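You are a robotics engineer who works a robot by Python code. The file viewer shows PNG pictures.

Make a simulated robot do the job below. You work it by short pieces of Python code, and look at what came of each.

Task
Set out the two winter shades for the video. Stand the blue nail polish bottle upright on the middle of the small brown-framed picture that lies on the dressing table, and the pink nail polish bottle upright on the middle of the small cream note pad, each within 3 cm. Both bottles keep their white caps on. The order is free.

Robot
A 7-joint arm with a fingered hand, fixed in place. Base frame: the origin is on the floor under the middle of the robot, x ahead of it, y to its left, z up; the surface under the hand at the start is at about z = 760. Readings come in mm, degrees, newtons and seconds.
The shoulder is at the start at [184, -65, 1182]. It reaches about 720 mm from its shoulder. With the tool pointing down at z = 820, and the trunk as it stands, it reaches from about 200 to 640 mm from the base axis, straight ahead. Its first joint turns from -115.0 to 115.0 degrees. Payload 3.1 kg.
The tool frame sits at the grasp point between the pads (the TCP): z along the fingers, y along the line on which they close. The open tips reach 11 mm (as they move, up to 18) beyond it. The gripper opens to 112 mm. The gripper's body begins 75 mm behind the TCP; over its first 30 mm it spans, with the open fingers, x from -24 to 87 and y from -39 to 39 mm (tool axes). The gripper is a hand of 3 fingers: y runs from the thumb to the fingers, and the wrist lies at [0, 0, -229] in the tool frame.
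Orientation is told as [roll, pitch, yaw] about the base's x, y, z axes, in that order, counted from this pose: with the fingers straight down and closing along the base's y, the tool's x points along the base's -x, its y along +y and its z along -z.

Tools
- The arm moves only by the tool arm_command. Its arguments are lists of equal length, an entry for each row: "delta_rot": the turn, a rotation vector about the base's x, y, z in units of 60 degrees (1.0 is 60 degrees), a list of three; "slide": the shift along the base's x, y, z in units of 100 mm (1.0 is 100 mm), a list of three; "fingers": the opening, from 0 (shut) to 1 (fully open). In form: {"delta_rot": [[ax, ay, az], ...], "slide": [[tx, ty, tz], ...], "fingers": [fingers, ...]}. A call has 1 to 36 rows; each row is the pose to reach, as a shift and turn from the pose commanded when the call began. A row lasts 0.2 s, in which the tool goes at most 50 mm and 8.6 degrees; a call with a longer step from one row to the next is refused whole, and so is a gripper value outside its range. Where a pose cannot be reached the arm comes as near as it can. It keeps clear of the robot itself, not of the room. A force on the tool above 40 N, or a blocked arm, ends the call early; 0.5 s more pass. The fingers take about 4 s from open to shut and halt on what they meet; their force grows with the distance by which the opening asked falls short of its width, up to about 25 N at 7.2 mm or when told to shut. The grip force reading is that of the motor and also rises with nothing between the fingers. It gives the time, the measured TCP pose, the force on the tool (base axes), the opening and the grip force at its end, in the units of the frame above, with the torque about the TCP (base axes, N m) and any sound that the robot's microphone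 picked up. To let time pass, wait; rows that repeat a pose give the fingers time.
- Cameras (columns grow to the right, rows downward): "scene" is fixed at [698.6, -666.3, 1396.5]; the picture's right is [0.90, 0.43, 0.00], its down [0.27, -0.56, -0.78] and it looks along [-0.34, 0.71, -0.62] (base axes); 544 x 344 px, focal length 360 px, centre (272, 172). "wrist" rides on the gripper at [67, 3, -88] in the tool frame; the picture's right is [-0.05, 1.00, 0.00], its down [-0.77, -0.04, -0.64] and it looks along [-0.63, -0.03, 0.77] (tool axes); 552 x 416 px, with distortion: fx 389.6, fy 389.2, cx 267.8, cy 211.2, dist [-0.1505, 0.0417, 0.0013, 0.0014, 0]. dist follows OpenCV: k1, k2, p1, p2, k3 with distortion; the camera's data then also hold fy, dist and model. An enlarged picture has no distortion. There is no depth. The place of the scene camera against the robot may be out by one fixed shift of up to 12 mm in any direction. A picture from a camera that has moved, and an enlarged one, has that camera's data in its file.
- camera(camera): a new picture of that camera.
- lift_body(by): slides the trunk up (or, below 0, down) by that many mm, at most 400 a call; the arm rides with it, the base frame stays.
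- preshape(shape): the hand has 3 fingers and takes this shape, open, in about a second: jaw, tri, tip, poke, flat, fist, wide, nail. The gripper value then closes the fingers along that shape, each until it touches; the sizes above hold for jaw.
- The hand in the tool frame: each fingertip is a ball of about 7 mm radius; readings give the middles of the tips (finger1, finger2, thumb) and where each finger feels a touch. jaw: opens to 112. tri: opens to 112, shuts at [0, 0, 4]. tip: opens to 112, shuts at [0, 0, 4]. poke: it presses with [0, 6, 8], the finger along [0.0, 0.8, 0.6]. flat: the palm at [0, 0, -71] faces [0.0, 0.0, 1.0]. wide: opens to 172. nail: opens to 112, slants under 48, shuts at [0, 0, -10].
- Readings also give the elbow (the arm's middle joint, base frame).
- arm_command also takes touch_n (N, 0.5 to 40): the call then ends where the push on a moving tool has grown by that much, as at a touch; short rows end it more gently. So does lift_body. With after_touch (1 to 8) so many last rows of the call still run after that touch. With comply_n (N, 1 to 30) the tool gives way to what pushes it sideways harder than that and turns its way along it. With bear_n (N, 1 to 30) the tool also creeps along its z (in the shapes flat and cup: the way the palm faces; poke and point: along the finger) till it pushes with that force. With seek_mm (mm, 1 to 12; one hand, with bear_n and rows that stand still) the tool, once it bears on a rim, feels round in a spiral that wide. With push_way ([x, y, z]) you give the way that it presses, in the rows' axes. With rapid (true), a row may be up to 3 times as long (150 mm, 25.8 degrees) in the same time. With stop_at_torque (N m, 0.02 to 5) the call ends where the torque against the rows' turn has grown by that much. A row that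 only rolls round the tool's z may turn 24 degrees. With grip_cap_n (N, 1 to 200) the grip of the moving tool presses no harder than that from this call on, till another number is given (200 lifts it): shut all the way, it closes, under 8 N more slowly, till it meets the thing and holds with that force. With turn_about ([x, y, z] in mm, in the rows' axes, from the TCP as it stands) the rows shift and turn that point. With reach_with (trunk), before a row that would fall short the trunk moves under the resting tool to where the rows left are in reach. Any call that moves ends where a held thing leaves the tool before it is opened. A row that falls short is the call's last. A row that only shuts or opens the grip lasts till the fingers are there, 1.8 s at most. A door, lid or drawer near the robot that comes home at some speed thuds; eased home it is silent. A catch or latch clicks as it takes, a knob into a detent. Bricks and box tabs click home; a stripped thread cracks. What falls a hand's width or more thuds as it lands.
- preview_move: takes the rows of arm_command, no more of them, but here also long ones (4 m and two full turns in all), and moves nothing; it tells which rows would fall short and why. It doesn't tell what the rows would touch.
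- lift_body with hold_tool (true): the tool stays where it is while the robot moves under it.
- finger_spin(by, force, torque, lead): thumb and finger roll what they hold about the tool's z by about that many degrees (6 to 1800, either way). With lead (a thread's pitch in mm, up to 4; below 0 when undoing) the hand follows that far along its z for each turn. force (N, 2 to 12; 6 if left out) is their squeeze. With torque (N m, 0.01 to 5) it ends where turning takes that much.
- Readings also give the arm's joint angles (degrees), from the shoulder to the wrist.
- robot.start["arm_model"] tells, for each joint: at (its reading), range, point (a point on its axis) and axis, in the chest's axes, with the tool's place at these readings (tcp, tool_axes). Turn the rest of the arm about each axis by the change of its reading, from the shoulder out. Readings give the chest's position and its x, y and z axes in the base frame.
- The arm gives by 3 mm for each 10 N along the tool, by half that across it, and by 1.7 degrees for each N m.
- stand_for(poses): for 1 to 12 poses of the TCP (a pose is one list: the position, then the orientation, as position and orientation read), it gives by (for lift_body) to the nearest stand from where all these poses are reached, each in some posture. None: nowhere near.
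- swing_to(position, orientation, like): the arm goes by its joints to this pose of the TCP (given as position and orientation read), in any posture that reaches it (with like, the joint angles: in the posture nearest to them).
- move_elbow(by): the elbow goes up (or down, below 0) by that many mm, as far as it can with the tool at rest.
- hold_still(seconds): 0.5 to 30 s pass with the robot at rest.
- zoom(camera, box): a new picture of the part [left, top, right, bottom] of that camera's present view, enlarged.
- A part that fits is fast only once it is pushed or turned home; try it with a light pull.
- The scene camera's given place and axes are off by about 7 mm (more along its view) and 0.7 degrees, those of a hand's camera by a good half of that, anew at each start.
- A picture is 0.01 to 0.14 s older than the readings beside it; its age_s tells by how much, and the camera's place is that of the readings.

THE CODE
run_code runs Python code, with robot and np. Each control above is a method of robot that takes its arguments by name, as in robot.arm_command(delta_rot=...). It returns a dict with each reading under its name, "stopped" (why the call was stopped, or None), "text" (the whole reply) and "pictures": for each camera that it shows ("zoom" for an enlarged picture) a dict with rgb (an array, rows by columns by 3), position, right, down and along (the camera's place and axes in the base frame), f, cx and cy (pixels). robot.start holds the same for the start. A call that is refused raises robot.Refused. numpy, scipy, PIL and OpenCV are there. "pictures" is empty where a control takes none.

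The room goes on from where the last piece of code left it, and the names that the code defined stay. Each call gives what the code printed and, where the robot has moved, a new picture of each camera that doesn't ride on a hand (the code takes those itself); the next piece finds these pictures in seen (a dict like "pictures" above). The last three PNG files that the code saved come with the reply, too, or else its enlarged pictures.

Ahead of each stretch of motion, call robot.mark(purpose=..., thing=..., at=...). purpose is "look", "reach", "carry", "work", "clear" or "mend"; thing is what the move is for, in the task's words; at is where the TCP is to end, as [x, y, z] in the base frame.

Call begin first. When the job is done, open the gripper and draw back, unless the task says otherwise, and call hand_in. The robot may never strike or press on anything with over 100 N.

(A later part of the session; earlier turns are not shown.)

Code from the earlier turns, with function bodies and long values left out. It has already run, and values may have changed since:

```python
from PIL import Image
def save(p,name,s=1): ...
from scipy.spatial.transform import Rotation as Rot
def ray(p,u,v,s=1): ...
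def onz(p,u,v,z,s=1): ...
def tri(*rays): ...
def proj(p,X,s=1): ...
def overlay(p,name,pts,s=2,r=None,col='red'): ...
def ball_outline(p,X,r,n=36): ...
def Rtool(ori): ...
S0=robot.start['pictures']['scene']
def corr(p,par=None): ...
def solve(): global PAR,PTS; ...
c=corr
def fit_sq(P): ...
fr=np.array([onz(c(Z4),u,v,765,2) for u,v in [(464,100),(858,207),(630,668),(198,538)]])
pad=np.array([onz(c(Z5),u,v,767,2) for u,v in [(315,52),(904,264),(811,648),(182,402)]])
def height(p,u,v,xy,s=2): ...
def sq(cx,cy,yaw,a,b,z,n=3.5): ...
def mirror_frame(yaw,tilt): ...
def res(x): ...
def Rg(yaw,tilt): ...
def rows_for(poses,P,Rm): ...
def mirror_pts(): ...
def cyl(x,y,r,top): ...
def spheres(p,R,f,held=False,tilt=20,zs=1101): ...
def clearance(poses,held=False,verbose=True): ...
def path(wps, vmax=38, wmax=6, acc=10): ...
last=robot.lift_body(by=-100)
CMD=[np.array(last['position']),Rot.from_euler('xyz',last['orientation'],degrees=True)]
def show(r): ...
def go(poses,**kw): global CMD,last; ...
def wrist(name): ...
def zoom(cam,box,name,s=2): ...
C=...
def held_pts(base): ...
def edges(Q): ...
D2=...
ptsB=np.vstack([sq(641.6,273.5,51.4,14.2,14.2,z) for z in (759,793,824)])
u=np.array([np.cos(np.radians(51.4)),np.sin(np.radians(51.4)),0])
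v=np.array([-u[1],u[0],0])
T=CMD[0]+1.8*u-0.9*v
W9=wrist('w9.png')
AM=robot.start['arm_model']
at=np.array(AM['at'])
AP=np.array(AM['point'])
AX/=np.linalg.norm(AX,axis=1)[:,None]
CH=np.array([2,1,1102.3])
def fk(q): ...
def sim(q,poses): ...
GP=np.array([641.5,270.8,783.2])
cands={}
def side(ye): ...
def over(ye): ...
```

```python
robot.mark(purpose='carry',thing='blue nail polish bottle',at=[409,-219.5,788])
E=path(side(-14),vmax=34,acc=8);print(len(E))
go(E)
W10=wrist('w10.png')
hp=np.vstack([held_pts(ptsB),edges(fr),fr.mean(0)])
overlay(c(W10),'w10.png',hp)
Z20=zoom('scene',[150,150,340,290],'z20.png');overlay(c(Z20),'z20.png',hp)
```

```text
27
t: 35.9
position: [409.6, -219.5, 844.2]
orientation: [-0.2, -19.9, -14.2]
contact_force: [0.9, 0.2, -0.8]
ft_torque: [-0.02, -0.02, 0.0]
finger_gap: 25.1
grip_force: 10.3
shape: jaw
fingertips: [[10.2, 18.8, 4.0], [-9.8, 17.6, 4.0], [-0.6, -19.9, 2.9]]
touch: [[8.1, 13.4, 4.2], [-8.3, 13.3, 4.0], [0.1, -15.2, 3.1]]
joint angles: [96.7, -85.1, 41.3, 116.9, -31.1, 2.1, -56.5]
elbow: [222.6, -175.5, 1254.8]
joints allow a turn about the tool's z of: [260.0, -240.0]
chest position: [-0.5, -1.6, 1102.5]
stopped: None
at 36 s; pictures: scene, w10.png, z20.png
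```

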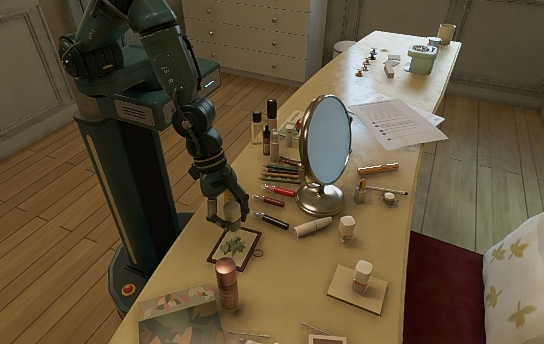

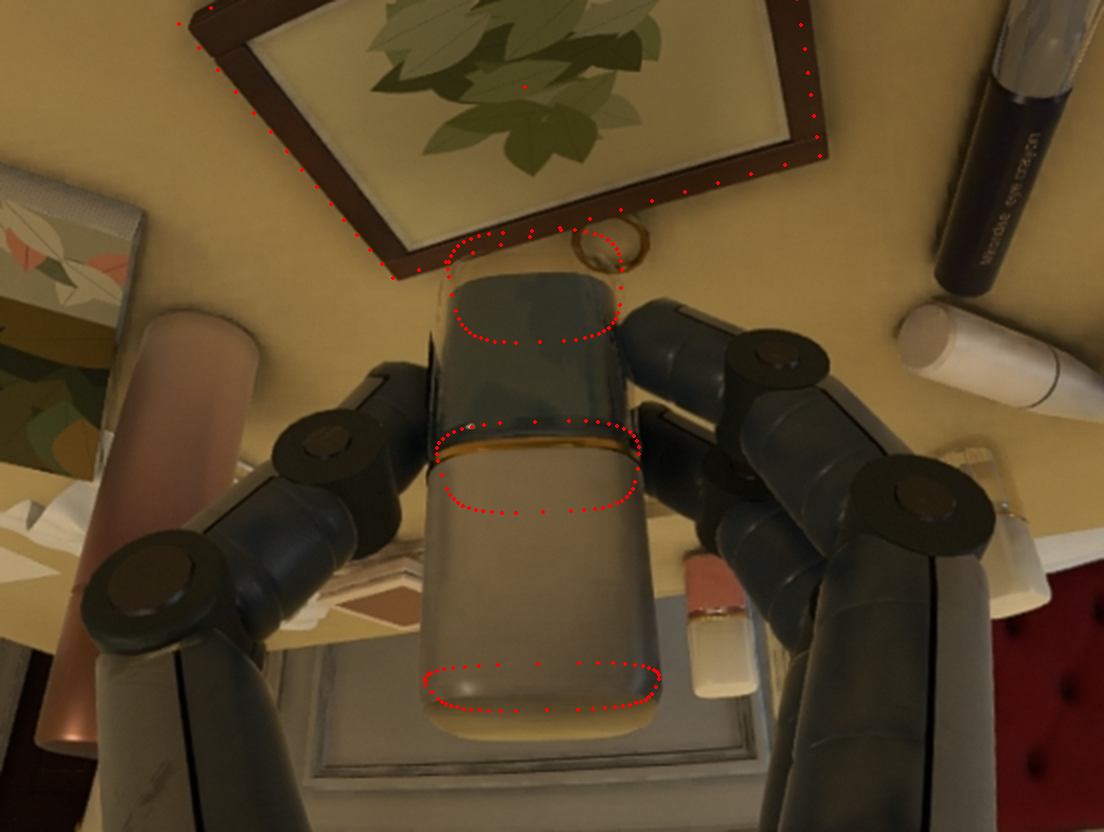

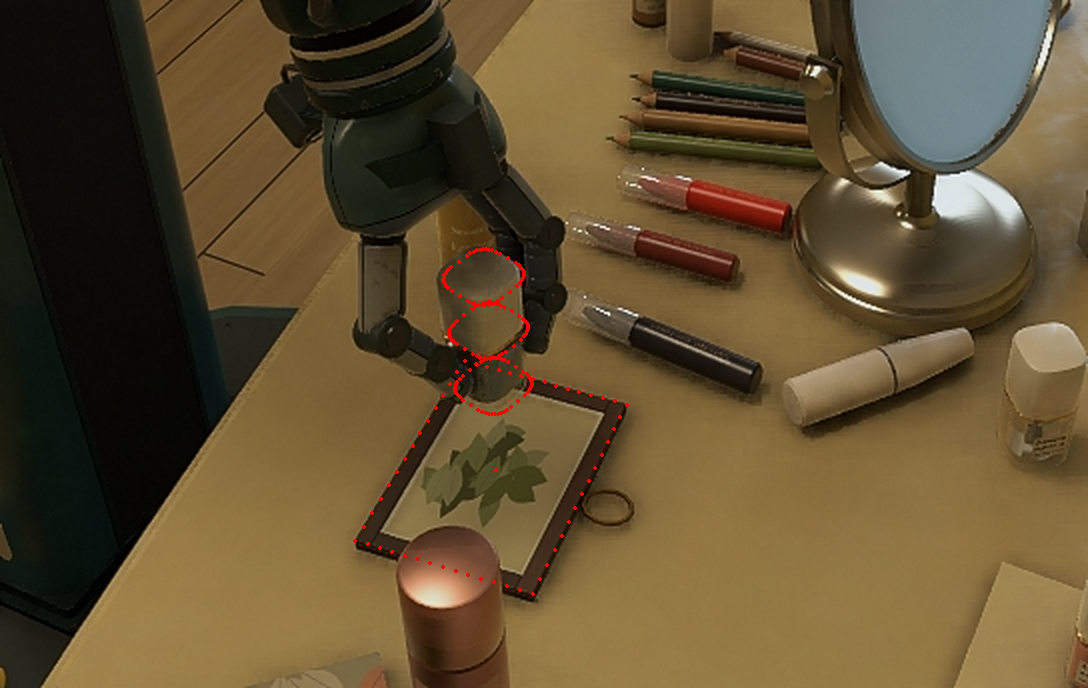

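```python
F1=path([[*CMD[0],-14,20,0],[409.5,-219.5,794,-14,20,0]],vmax=14,acc=6)
F2=[(np.array([409.5,-219.5,z]),Rg(-14,20),0) for z in np.arange(792.5,779,-1.5)]
print(sim(last['joint angles'],F1+F2)[[0,2,4,6,-1]]); pv=robot.preview_move(**rows_for(F1+F2,*CMD))['text'];print(pv)
assert 'every row' in pv
go(F1)
assert not last['stopped']
go(F2,touch_n=2.5)
W11=wrist('w11.png')
Z20=zoom('scene',[175,190,295,280],'z20.png')
```

```text
[[ 96.4 -84.4  41.7 117.2 -31.3   1.4 -56.9]
 [103.2 -91.3  48.4 110.5 -32.3   1.5 -55.7]
 [108.2 -96.2  54.5 104.5 -33.1   1.4 -55. ]
 [109.2 -97.1  55.8 103.2 -33.3   1.3 -54.9]
 [111.3 -99.1  58.9 100.1 -33.6   1.2 -54.7]]
every row is in reach
fingertips at the last pose, as now bent (base frame): [[407.0, -199.0, 773.0], [425.0, -204.0, 780.0], [406.0, -239.0, 777.0]]
t: 37.5
position: [409.7, -218.7, 793.8]
orientation: [-0.2, -19.9, -14.3]
contact_force: [0.3, 0.4, -1.6]
ft_torque: [0.01, 0.01, -0.01]
finger_gap: 25.1
grip_force: 10.3
shape: jaw
fingertips: [[10.2, 18.8, 4.0], [-9.8, 17.6, 4.0], [-0.6, -19.9, 2.9]]
touch: [[7.9, 13.5, 4.9], [-7.7, 12.9, 3.9], [0.3, -15.6, 3.4]]
joint angles: [110.0, -98.2, 55.9, 102.6, -34.3, 1.8, -53.5]
elbow: [223.0, -175.4, 1209.8]
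joints allow a turn about the tool's z of: [360.0, -240.0]
chest position: [-0.7, -1.6, 1102.5]
stopped: None
t: 39.4
position: [409.2, -219.4, 786.0]
orientation: [-0.2, -19.9, -14.3]
contact_force: [0.3, -0.2, 0.8]
ft_torque: [0.02, 0.01, 0.02]
finger_gap: 25.1
grip_force: 10.0
shape: jaw
fingertips: [[10.2, 18.8, 4.0], [-9.8, 17.6, 4.0], [-0.6, -19.9, 2.9]]
touch: [[8.4, 14.1, 4.9], [-7.6, 13.7, 3.7], [0.0, -14.9, 2.5]]
joint angles: [111.3, -99.5, 57.7, 100.8, -34.6, 1.8, -53.2]
elbow: [221.4, -176.6, 1200.3]
joints allow a turn about the tool's z of: [360.0, -240.0]
chest position: [-0.8, -1.6, 1102.5]
stopped in row 7: the force on the tool changed by as much as was asked; the commanded pose now lies on the row's line, as far along as the tool got
stopped: stopped in row 7: the force on the tool changed by as much as was asked; the commanded pose now lies on the row's line, as far along as the tool got
at 39 s; pictures: scene, w11.png, z20.png
```

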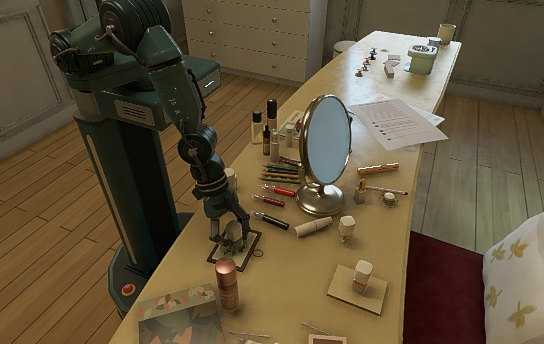

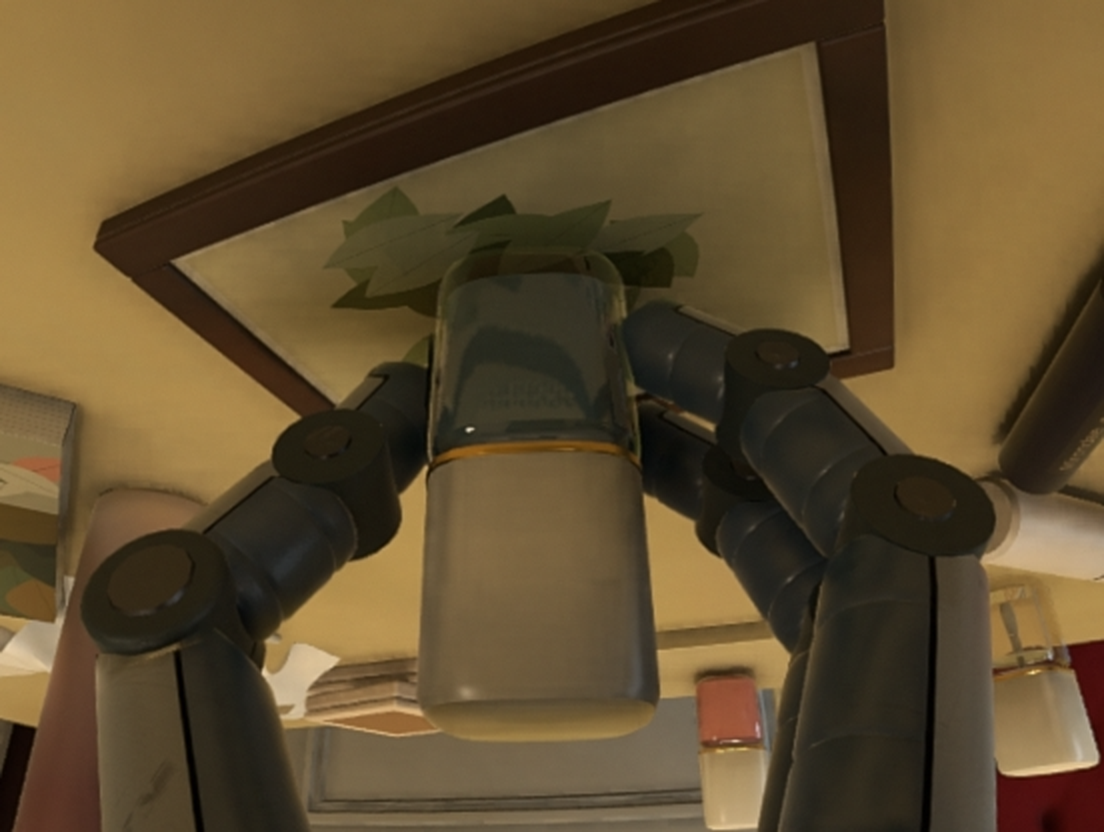

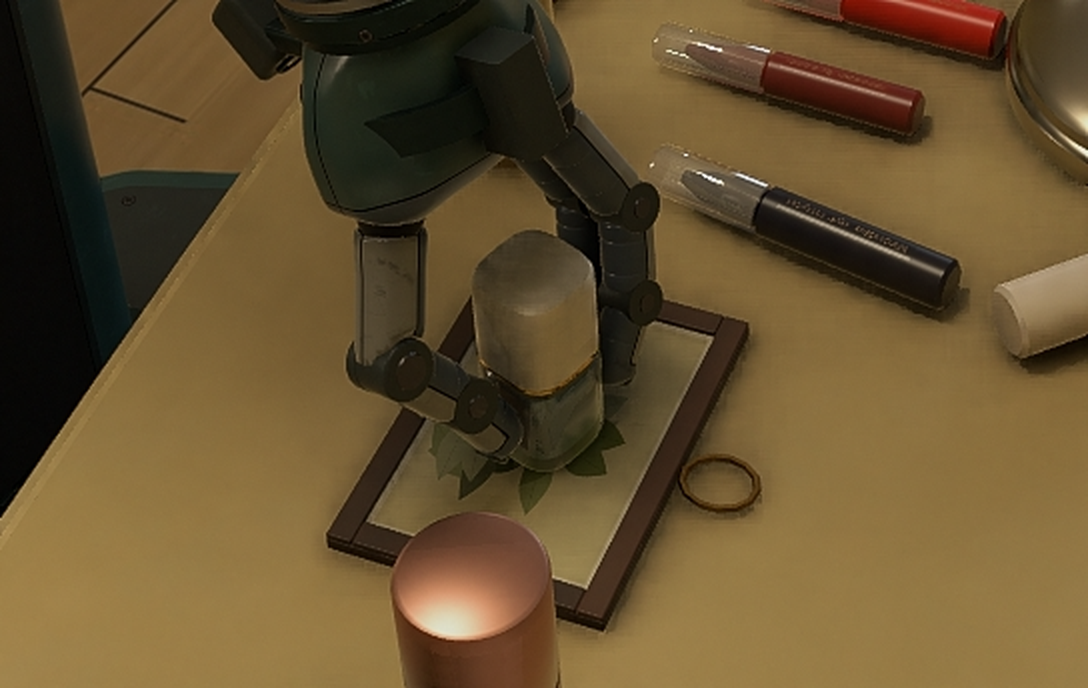

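```python
robot.mark(purpose='clear',thing='blue nail polish bottle',at=[405,-219,950])
G=path([[*CMD[0],-14.3,19.9,.46],[408,-219.3,860,-14.3,19.9,.6],[405,-219,950,-14.3,19.9,.9]],vmax=26,acc=8);clearance(G)
print(sim(last['joint angles'],G)); pv=robot.preview_move(**rows_for(G,*CMD))['text'];print(pv)
go([(CMD[0],CMD[1],0.46)])
assert last['finger_gap']>46
go(G)
Z21=zoom('scene',[185,200,295,280],'z21.png')
overlay(c(Z21),'z21.png',np.vstack([sq(*fr.mean(0)[:2],-14,14.2,14.2,z) for z in (763,828)]+[edges(fr)]))
Z22=zoom('scene',[305,240,415,320],'z22.png')
overlay(c(Z22),'z22.png',np.vstack([sq(*pad.mean(0)[:2],-5,14.2,14.2,z) for z in (767,832)]+[edges(pad)]))
S1=robot.camera(camera='scene')['pictures']['scene']
Image.fromarray(np.hstack([S0['rgb'][60:,130:460],S1['rgb'][60:,130:460]]).astype(np.uint8)).resize((1650,710),Image.LANCZOS).save('cmp.png')
```

```text
[(('toner', 'cam'), (39, 1)), (('toner', 'hand'), (49, 0)), (('toner', 'finger'), (55, 1))]
[[ 109.6  -97.6   56.3  102.6  -34.4    1.5  -53.5]
 [ 107.3  -95.4   53.2  105.7  -34.     1.6  -53.8]
 [ 102.9  -91.1   47.9  110.8  -33.3    1.7  -54.4]
 [  95.6  -83.6   40.8  118.   -32.1    1.6  -55.7]
 [  84.3  -71.1   32.2  127.2  -30.5    0.9  -58.5]
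 [  56.8  -33.8   19.7  142.7  -54.8   -3.5  -43.4]
 [  37.6   -2.    11.1  146.3 -119.3   -8.     9.4]
 [  31.3    8.9    6.3  145.3 -140.6  -13.4   26.8]
 [  29.3   12.4    3.6  144.3 -147.5  -16.8   32.7]
 [  28.7   13.4    2.7  143.9 -149.5  -18.    34.4]]
every row is in reach
fingertips at the last pose, as now bent (base frame): [[402.0, -198.0, 943.0], [420.0, -204.0, 950.0], [402.0, -238.0, 947.0]]
t: 40.8
position: [409.2, -219.4, 786.0]
orientation: [-0.2, -19.9, -14.3]
contact_force: [0.2, -0.5, 0.0]
mean force: [0.0, -0.18, 0.1]
ft_torque: [0.03, -0.02, 0.0]
finger_gap: 50.5
grip_force: 0.1
shape: jaw
fingertips: [[10.6, 31.9, 3.9], [-10.4, 31.5, 3.9], [-0.7, -32.8, 3.1]]
joint angles: [111.4, -99.6, 57.7, 100.7, -34.6, 1.8, -53.2]
elbow: [221.4, -176.6, 1200.3]
joints allow a turn about the tool's z of: [360.0, -240.0]
chest position: [-0.8, -1.5, 1102.5]
stopped: None
t: 46.4
position: [404.0, -217.6, 950.0]
orientation: [-0.1, -19.9, -14.2]
contact_force: [-0.3, -0.1, 0.6]
ft_torque: [-0.02, -0.01, -0.01]
finger_gap: 100.1
grip_force: 0.0
shape: jaw
fingertips: [[9.5, 57.6, 3.9], [-10.3, 56.9, 4.4], [0.2, -58.4, 3.9]]
joint angles: [2.7, 53.6, 9.6, 134.6, -146.2, -24.3, 18.2]
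elbow: [239.3, -65.7, 1330.4]
joints allow a turn about the tool's z of: [150.0, -230.0]
chest position: [1.1, 0.0, 1103.8]
stopped: None
at 46 s; pictures: scene, z21.png, z22.png, cmp.png
```

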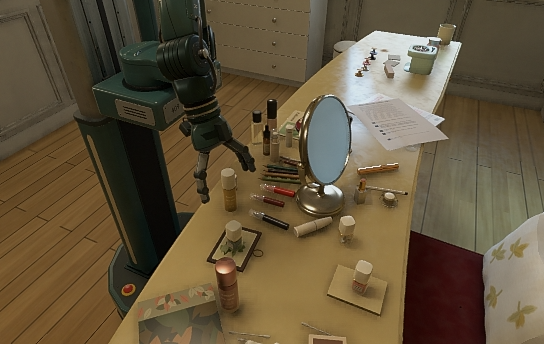

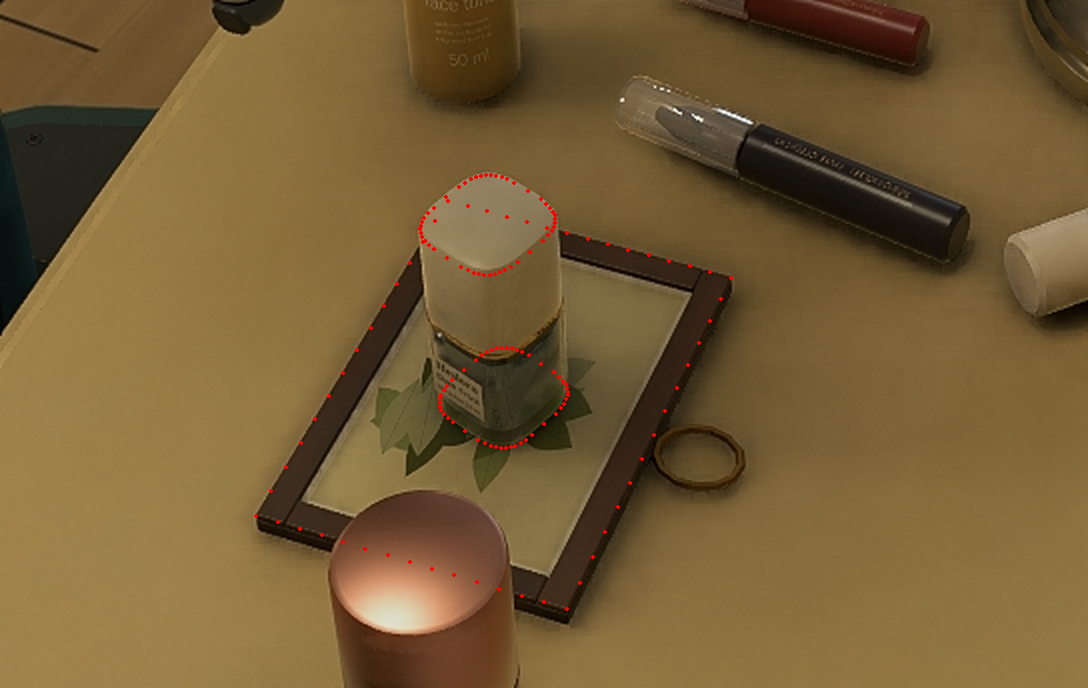

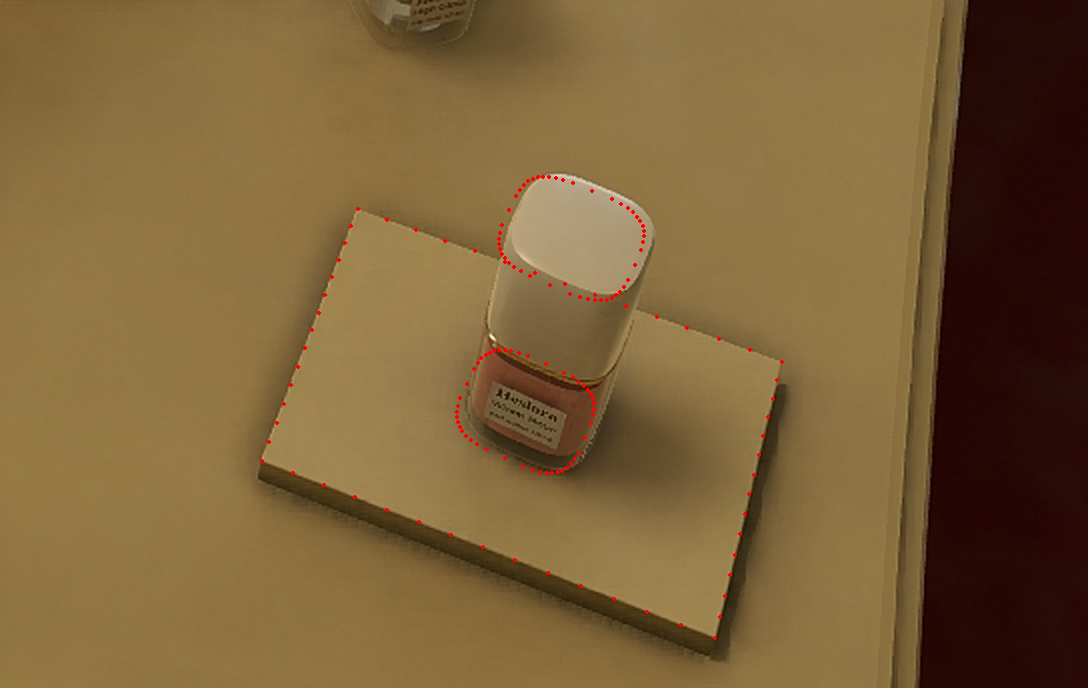

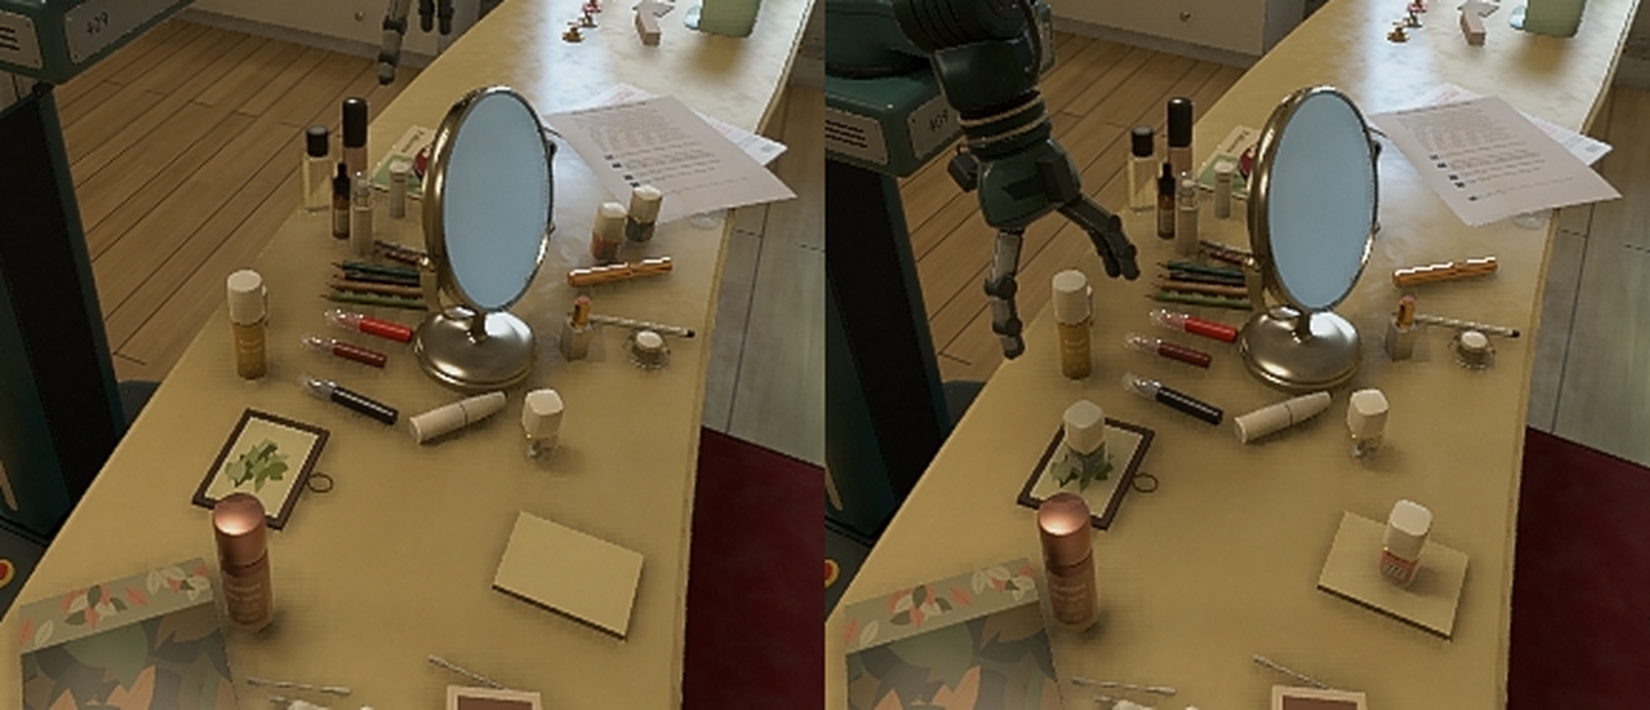

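Request:
hand_in()

```text
Handed in.
```

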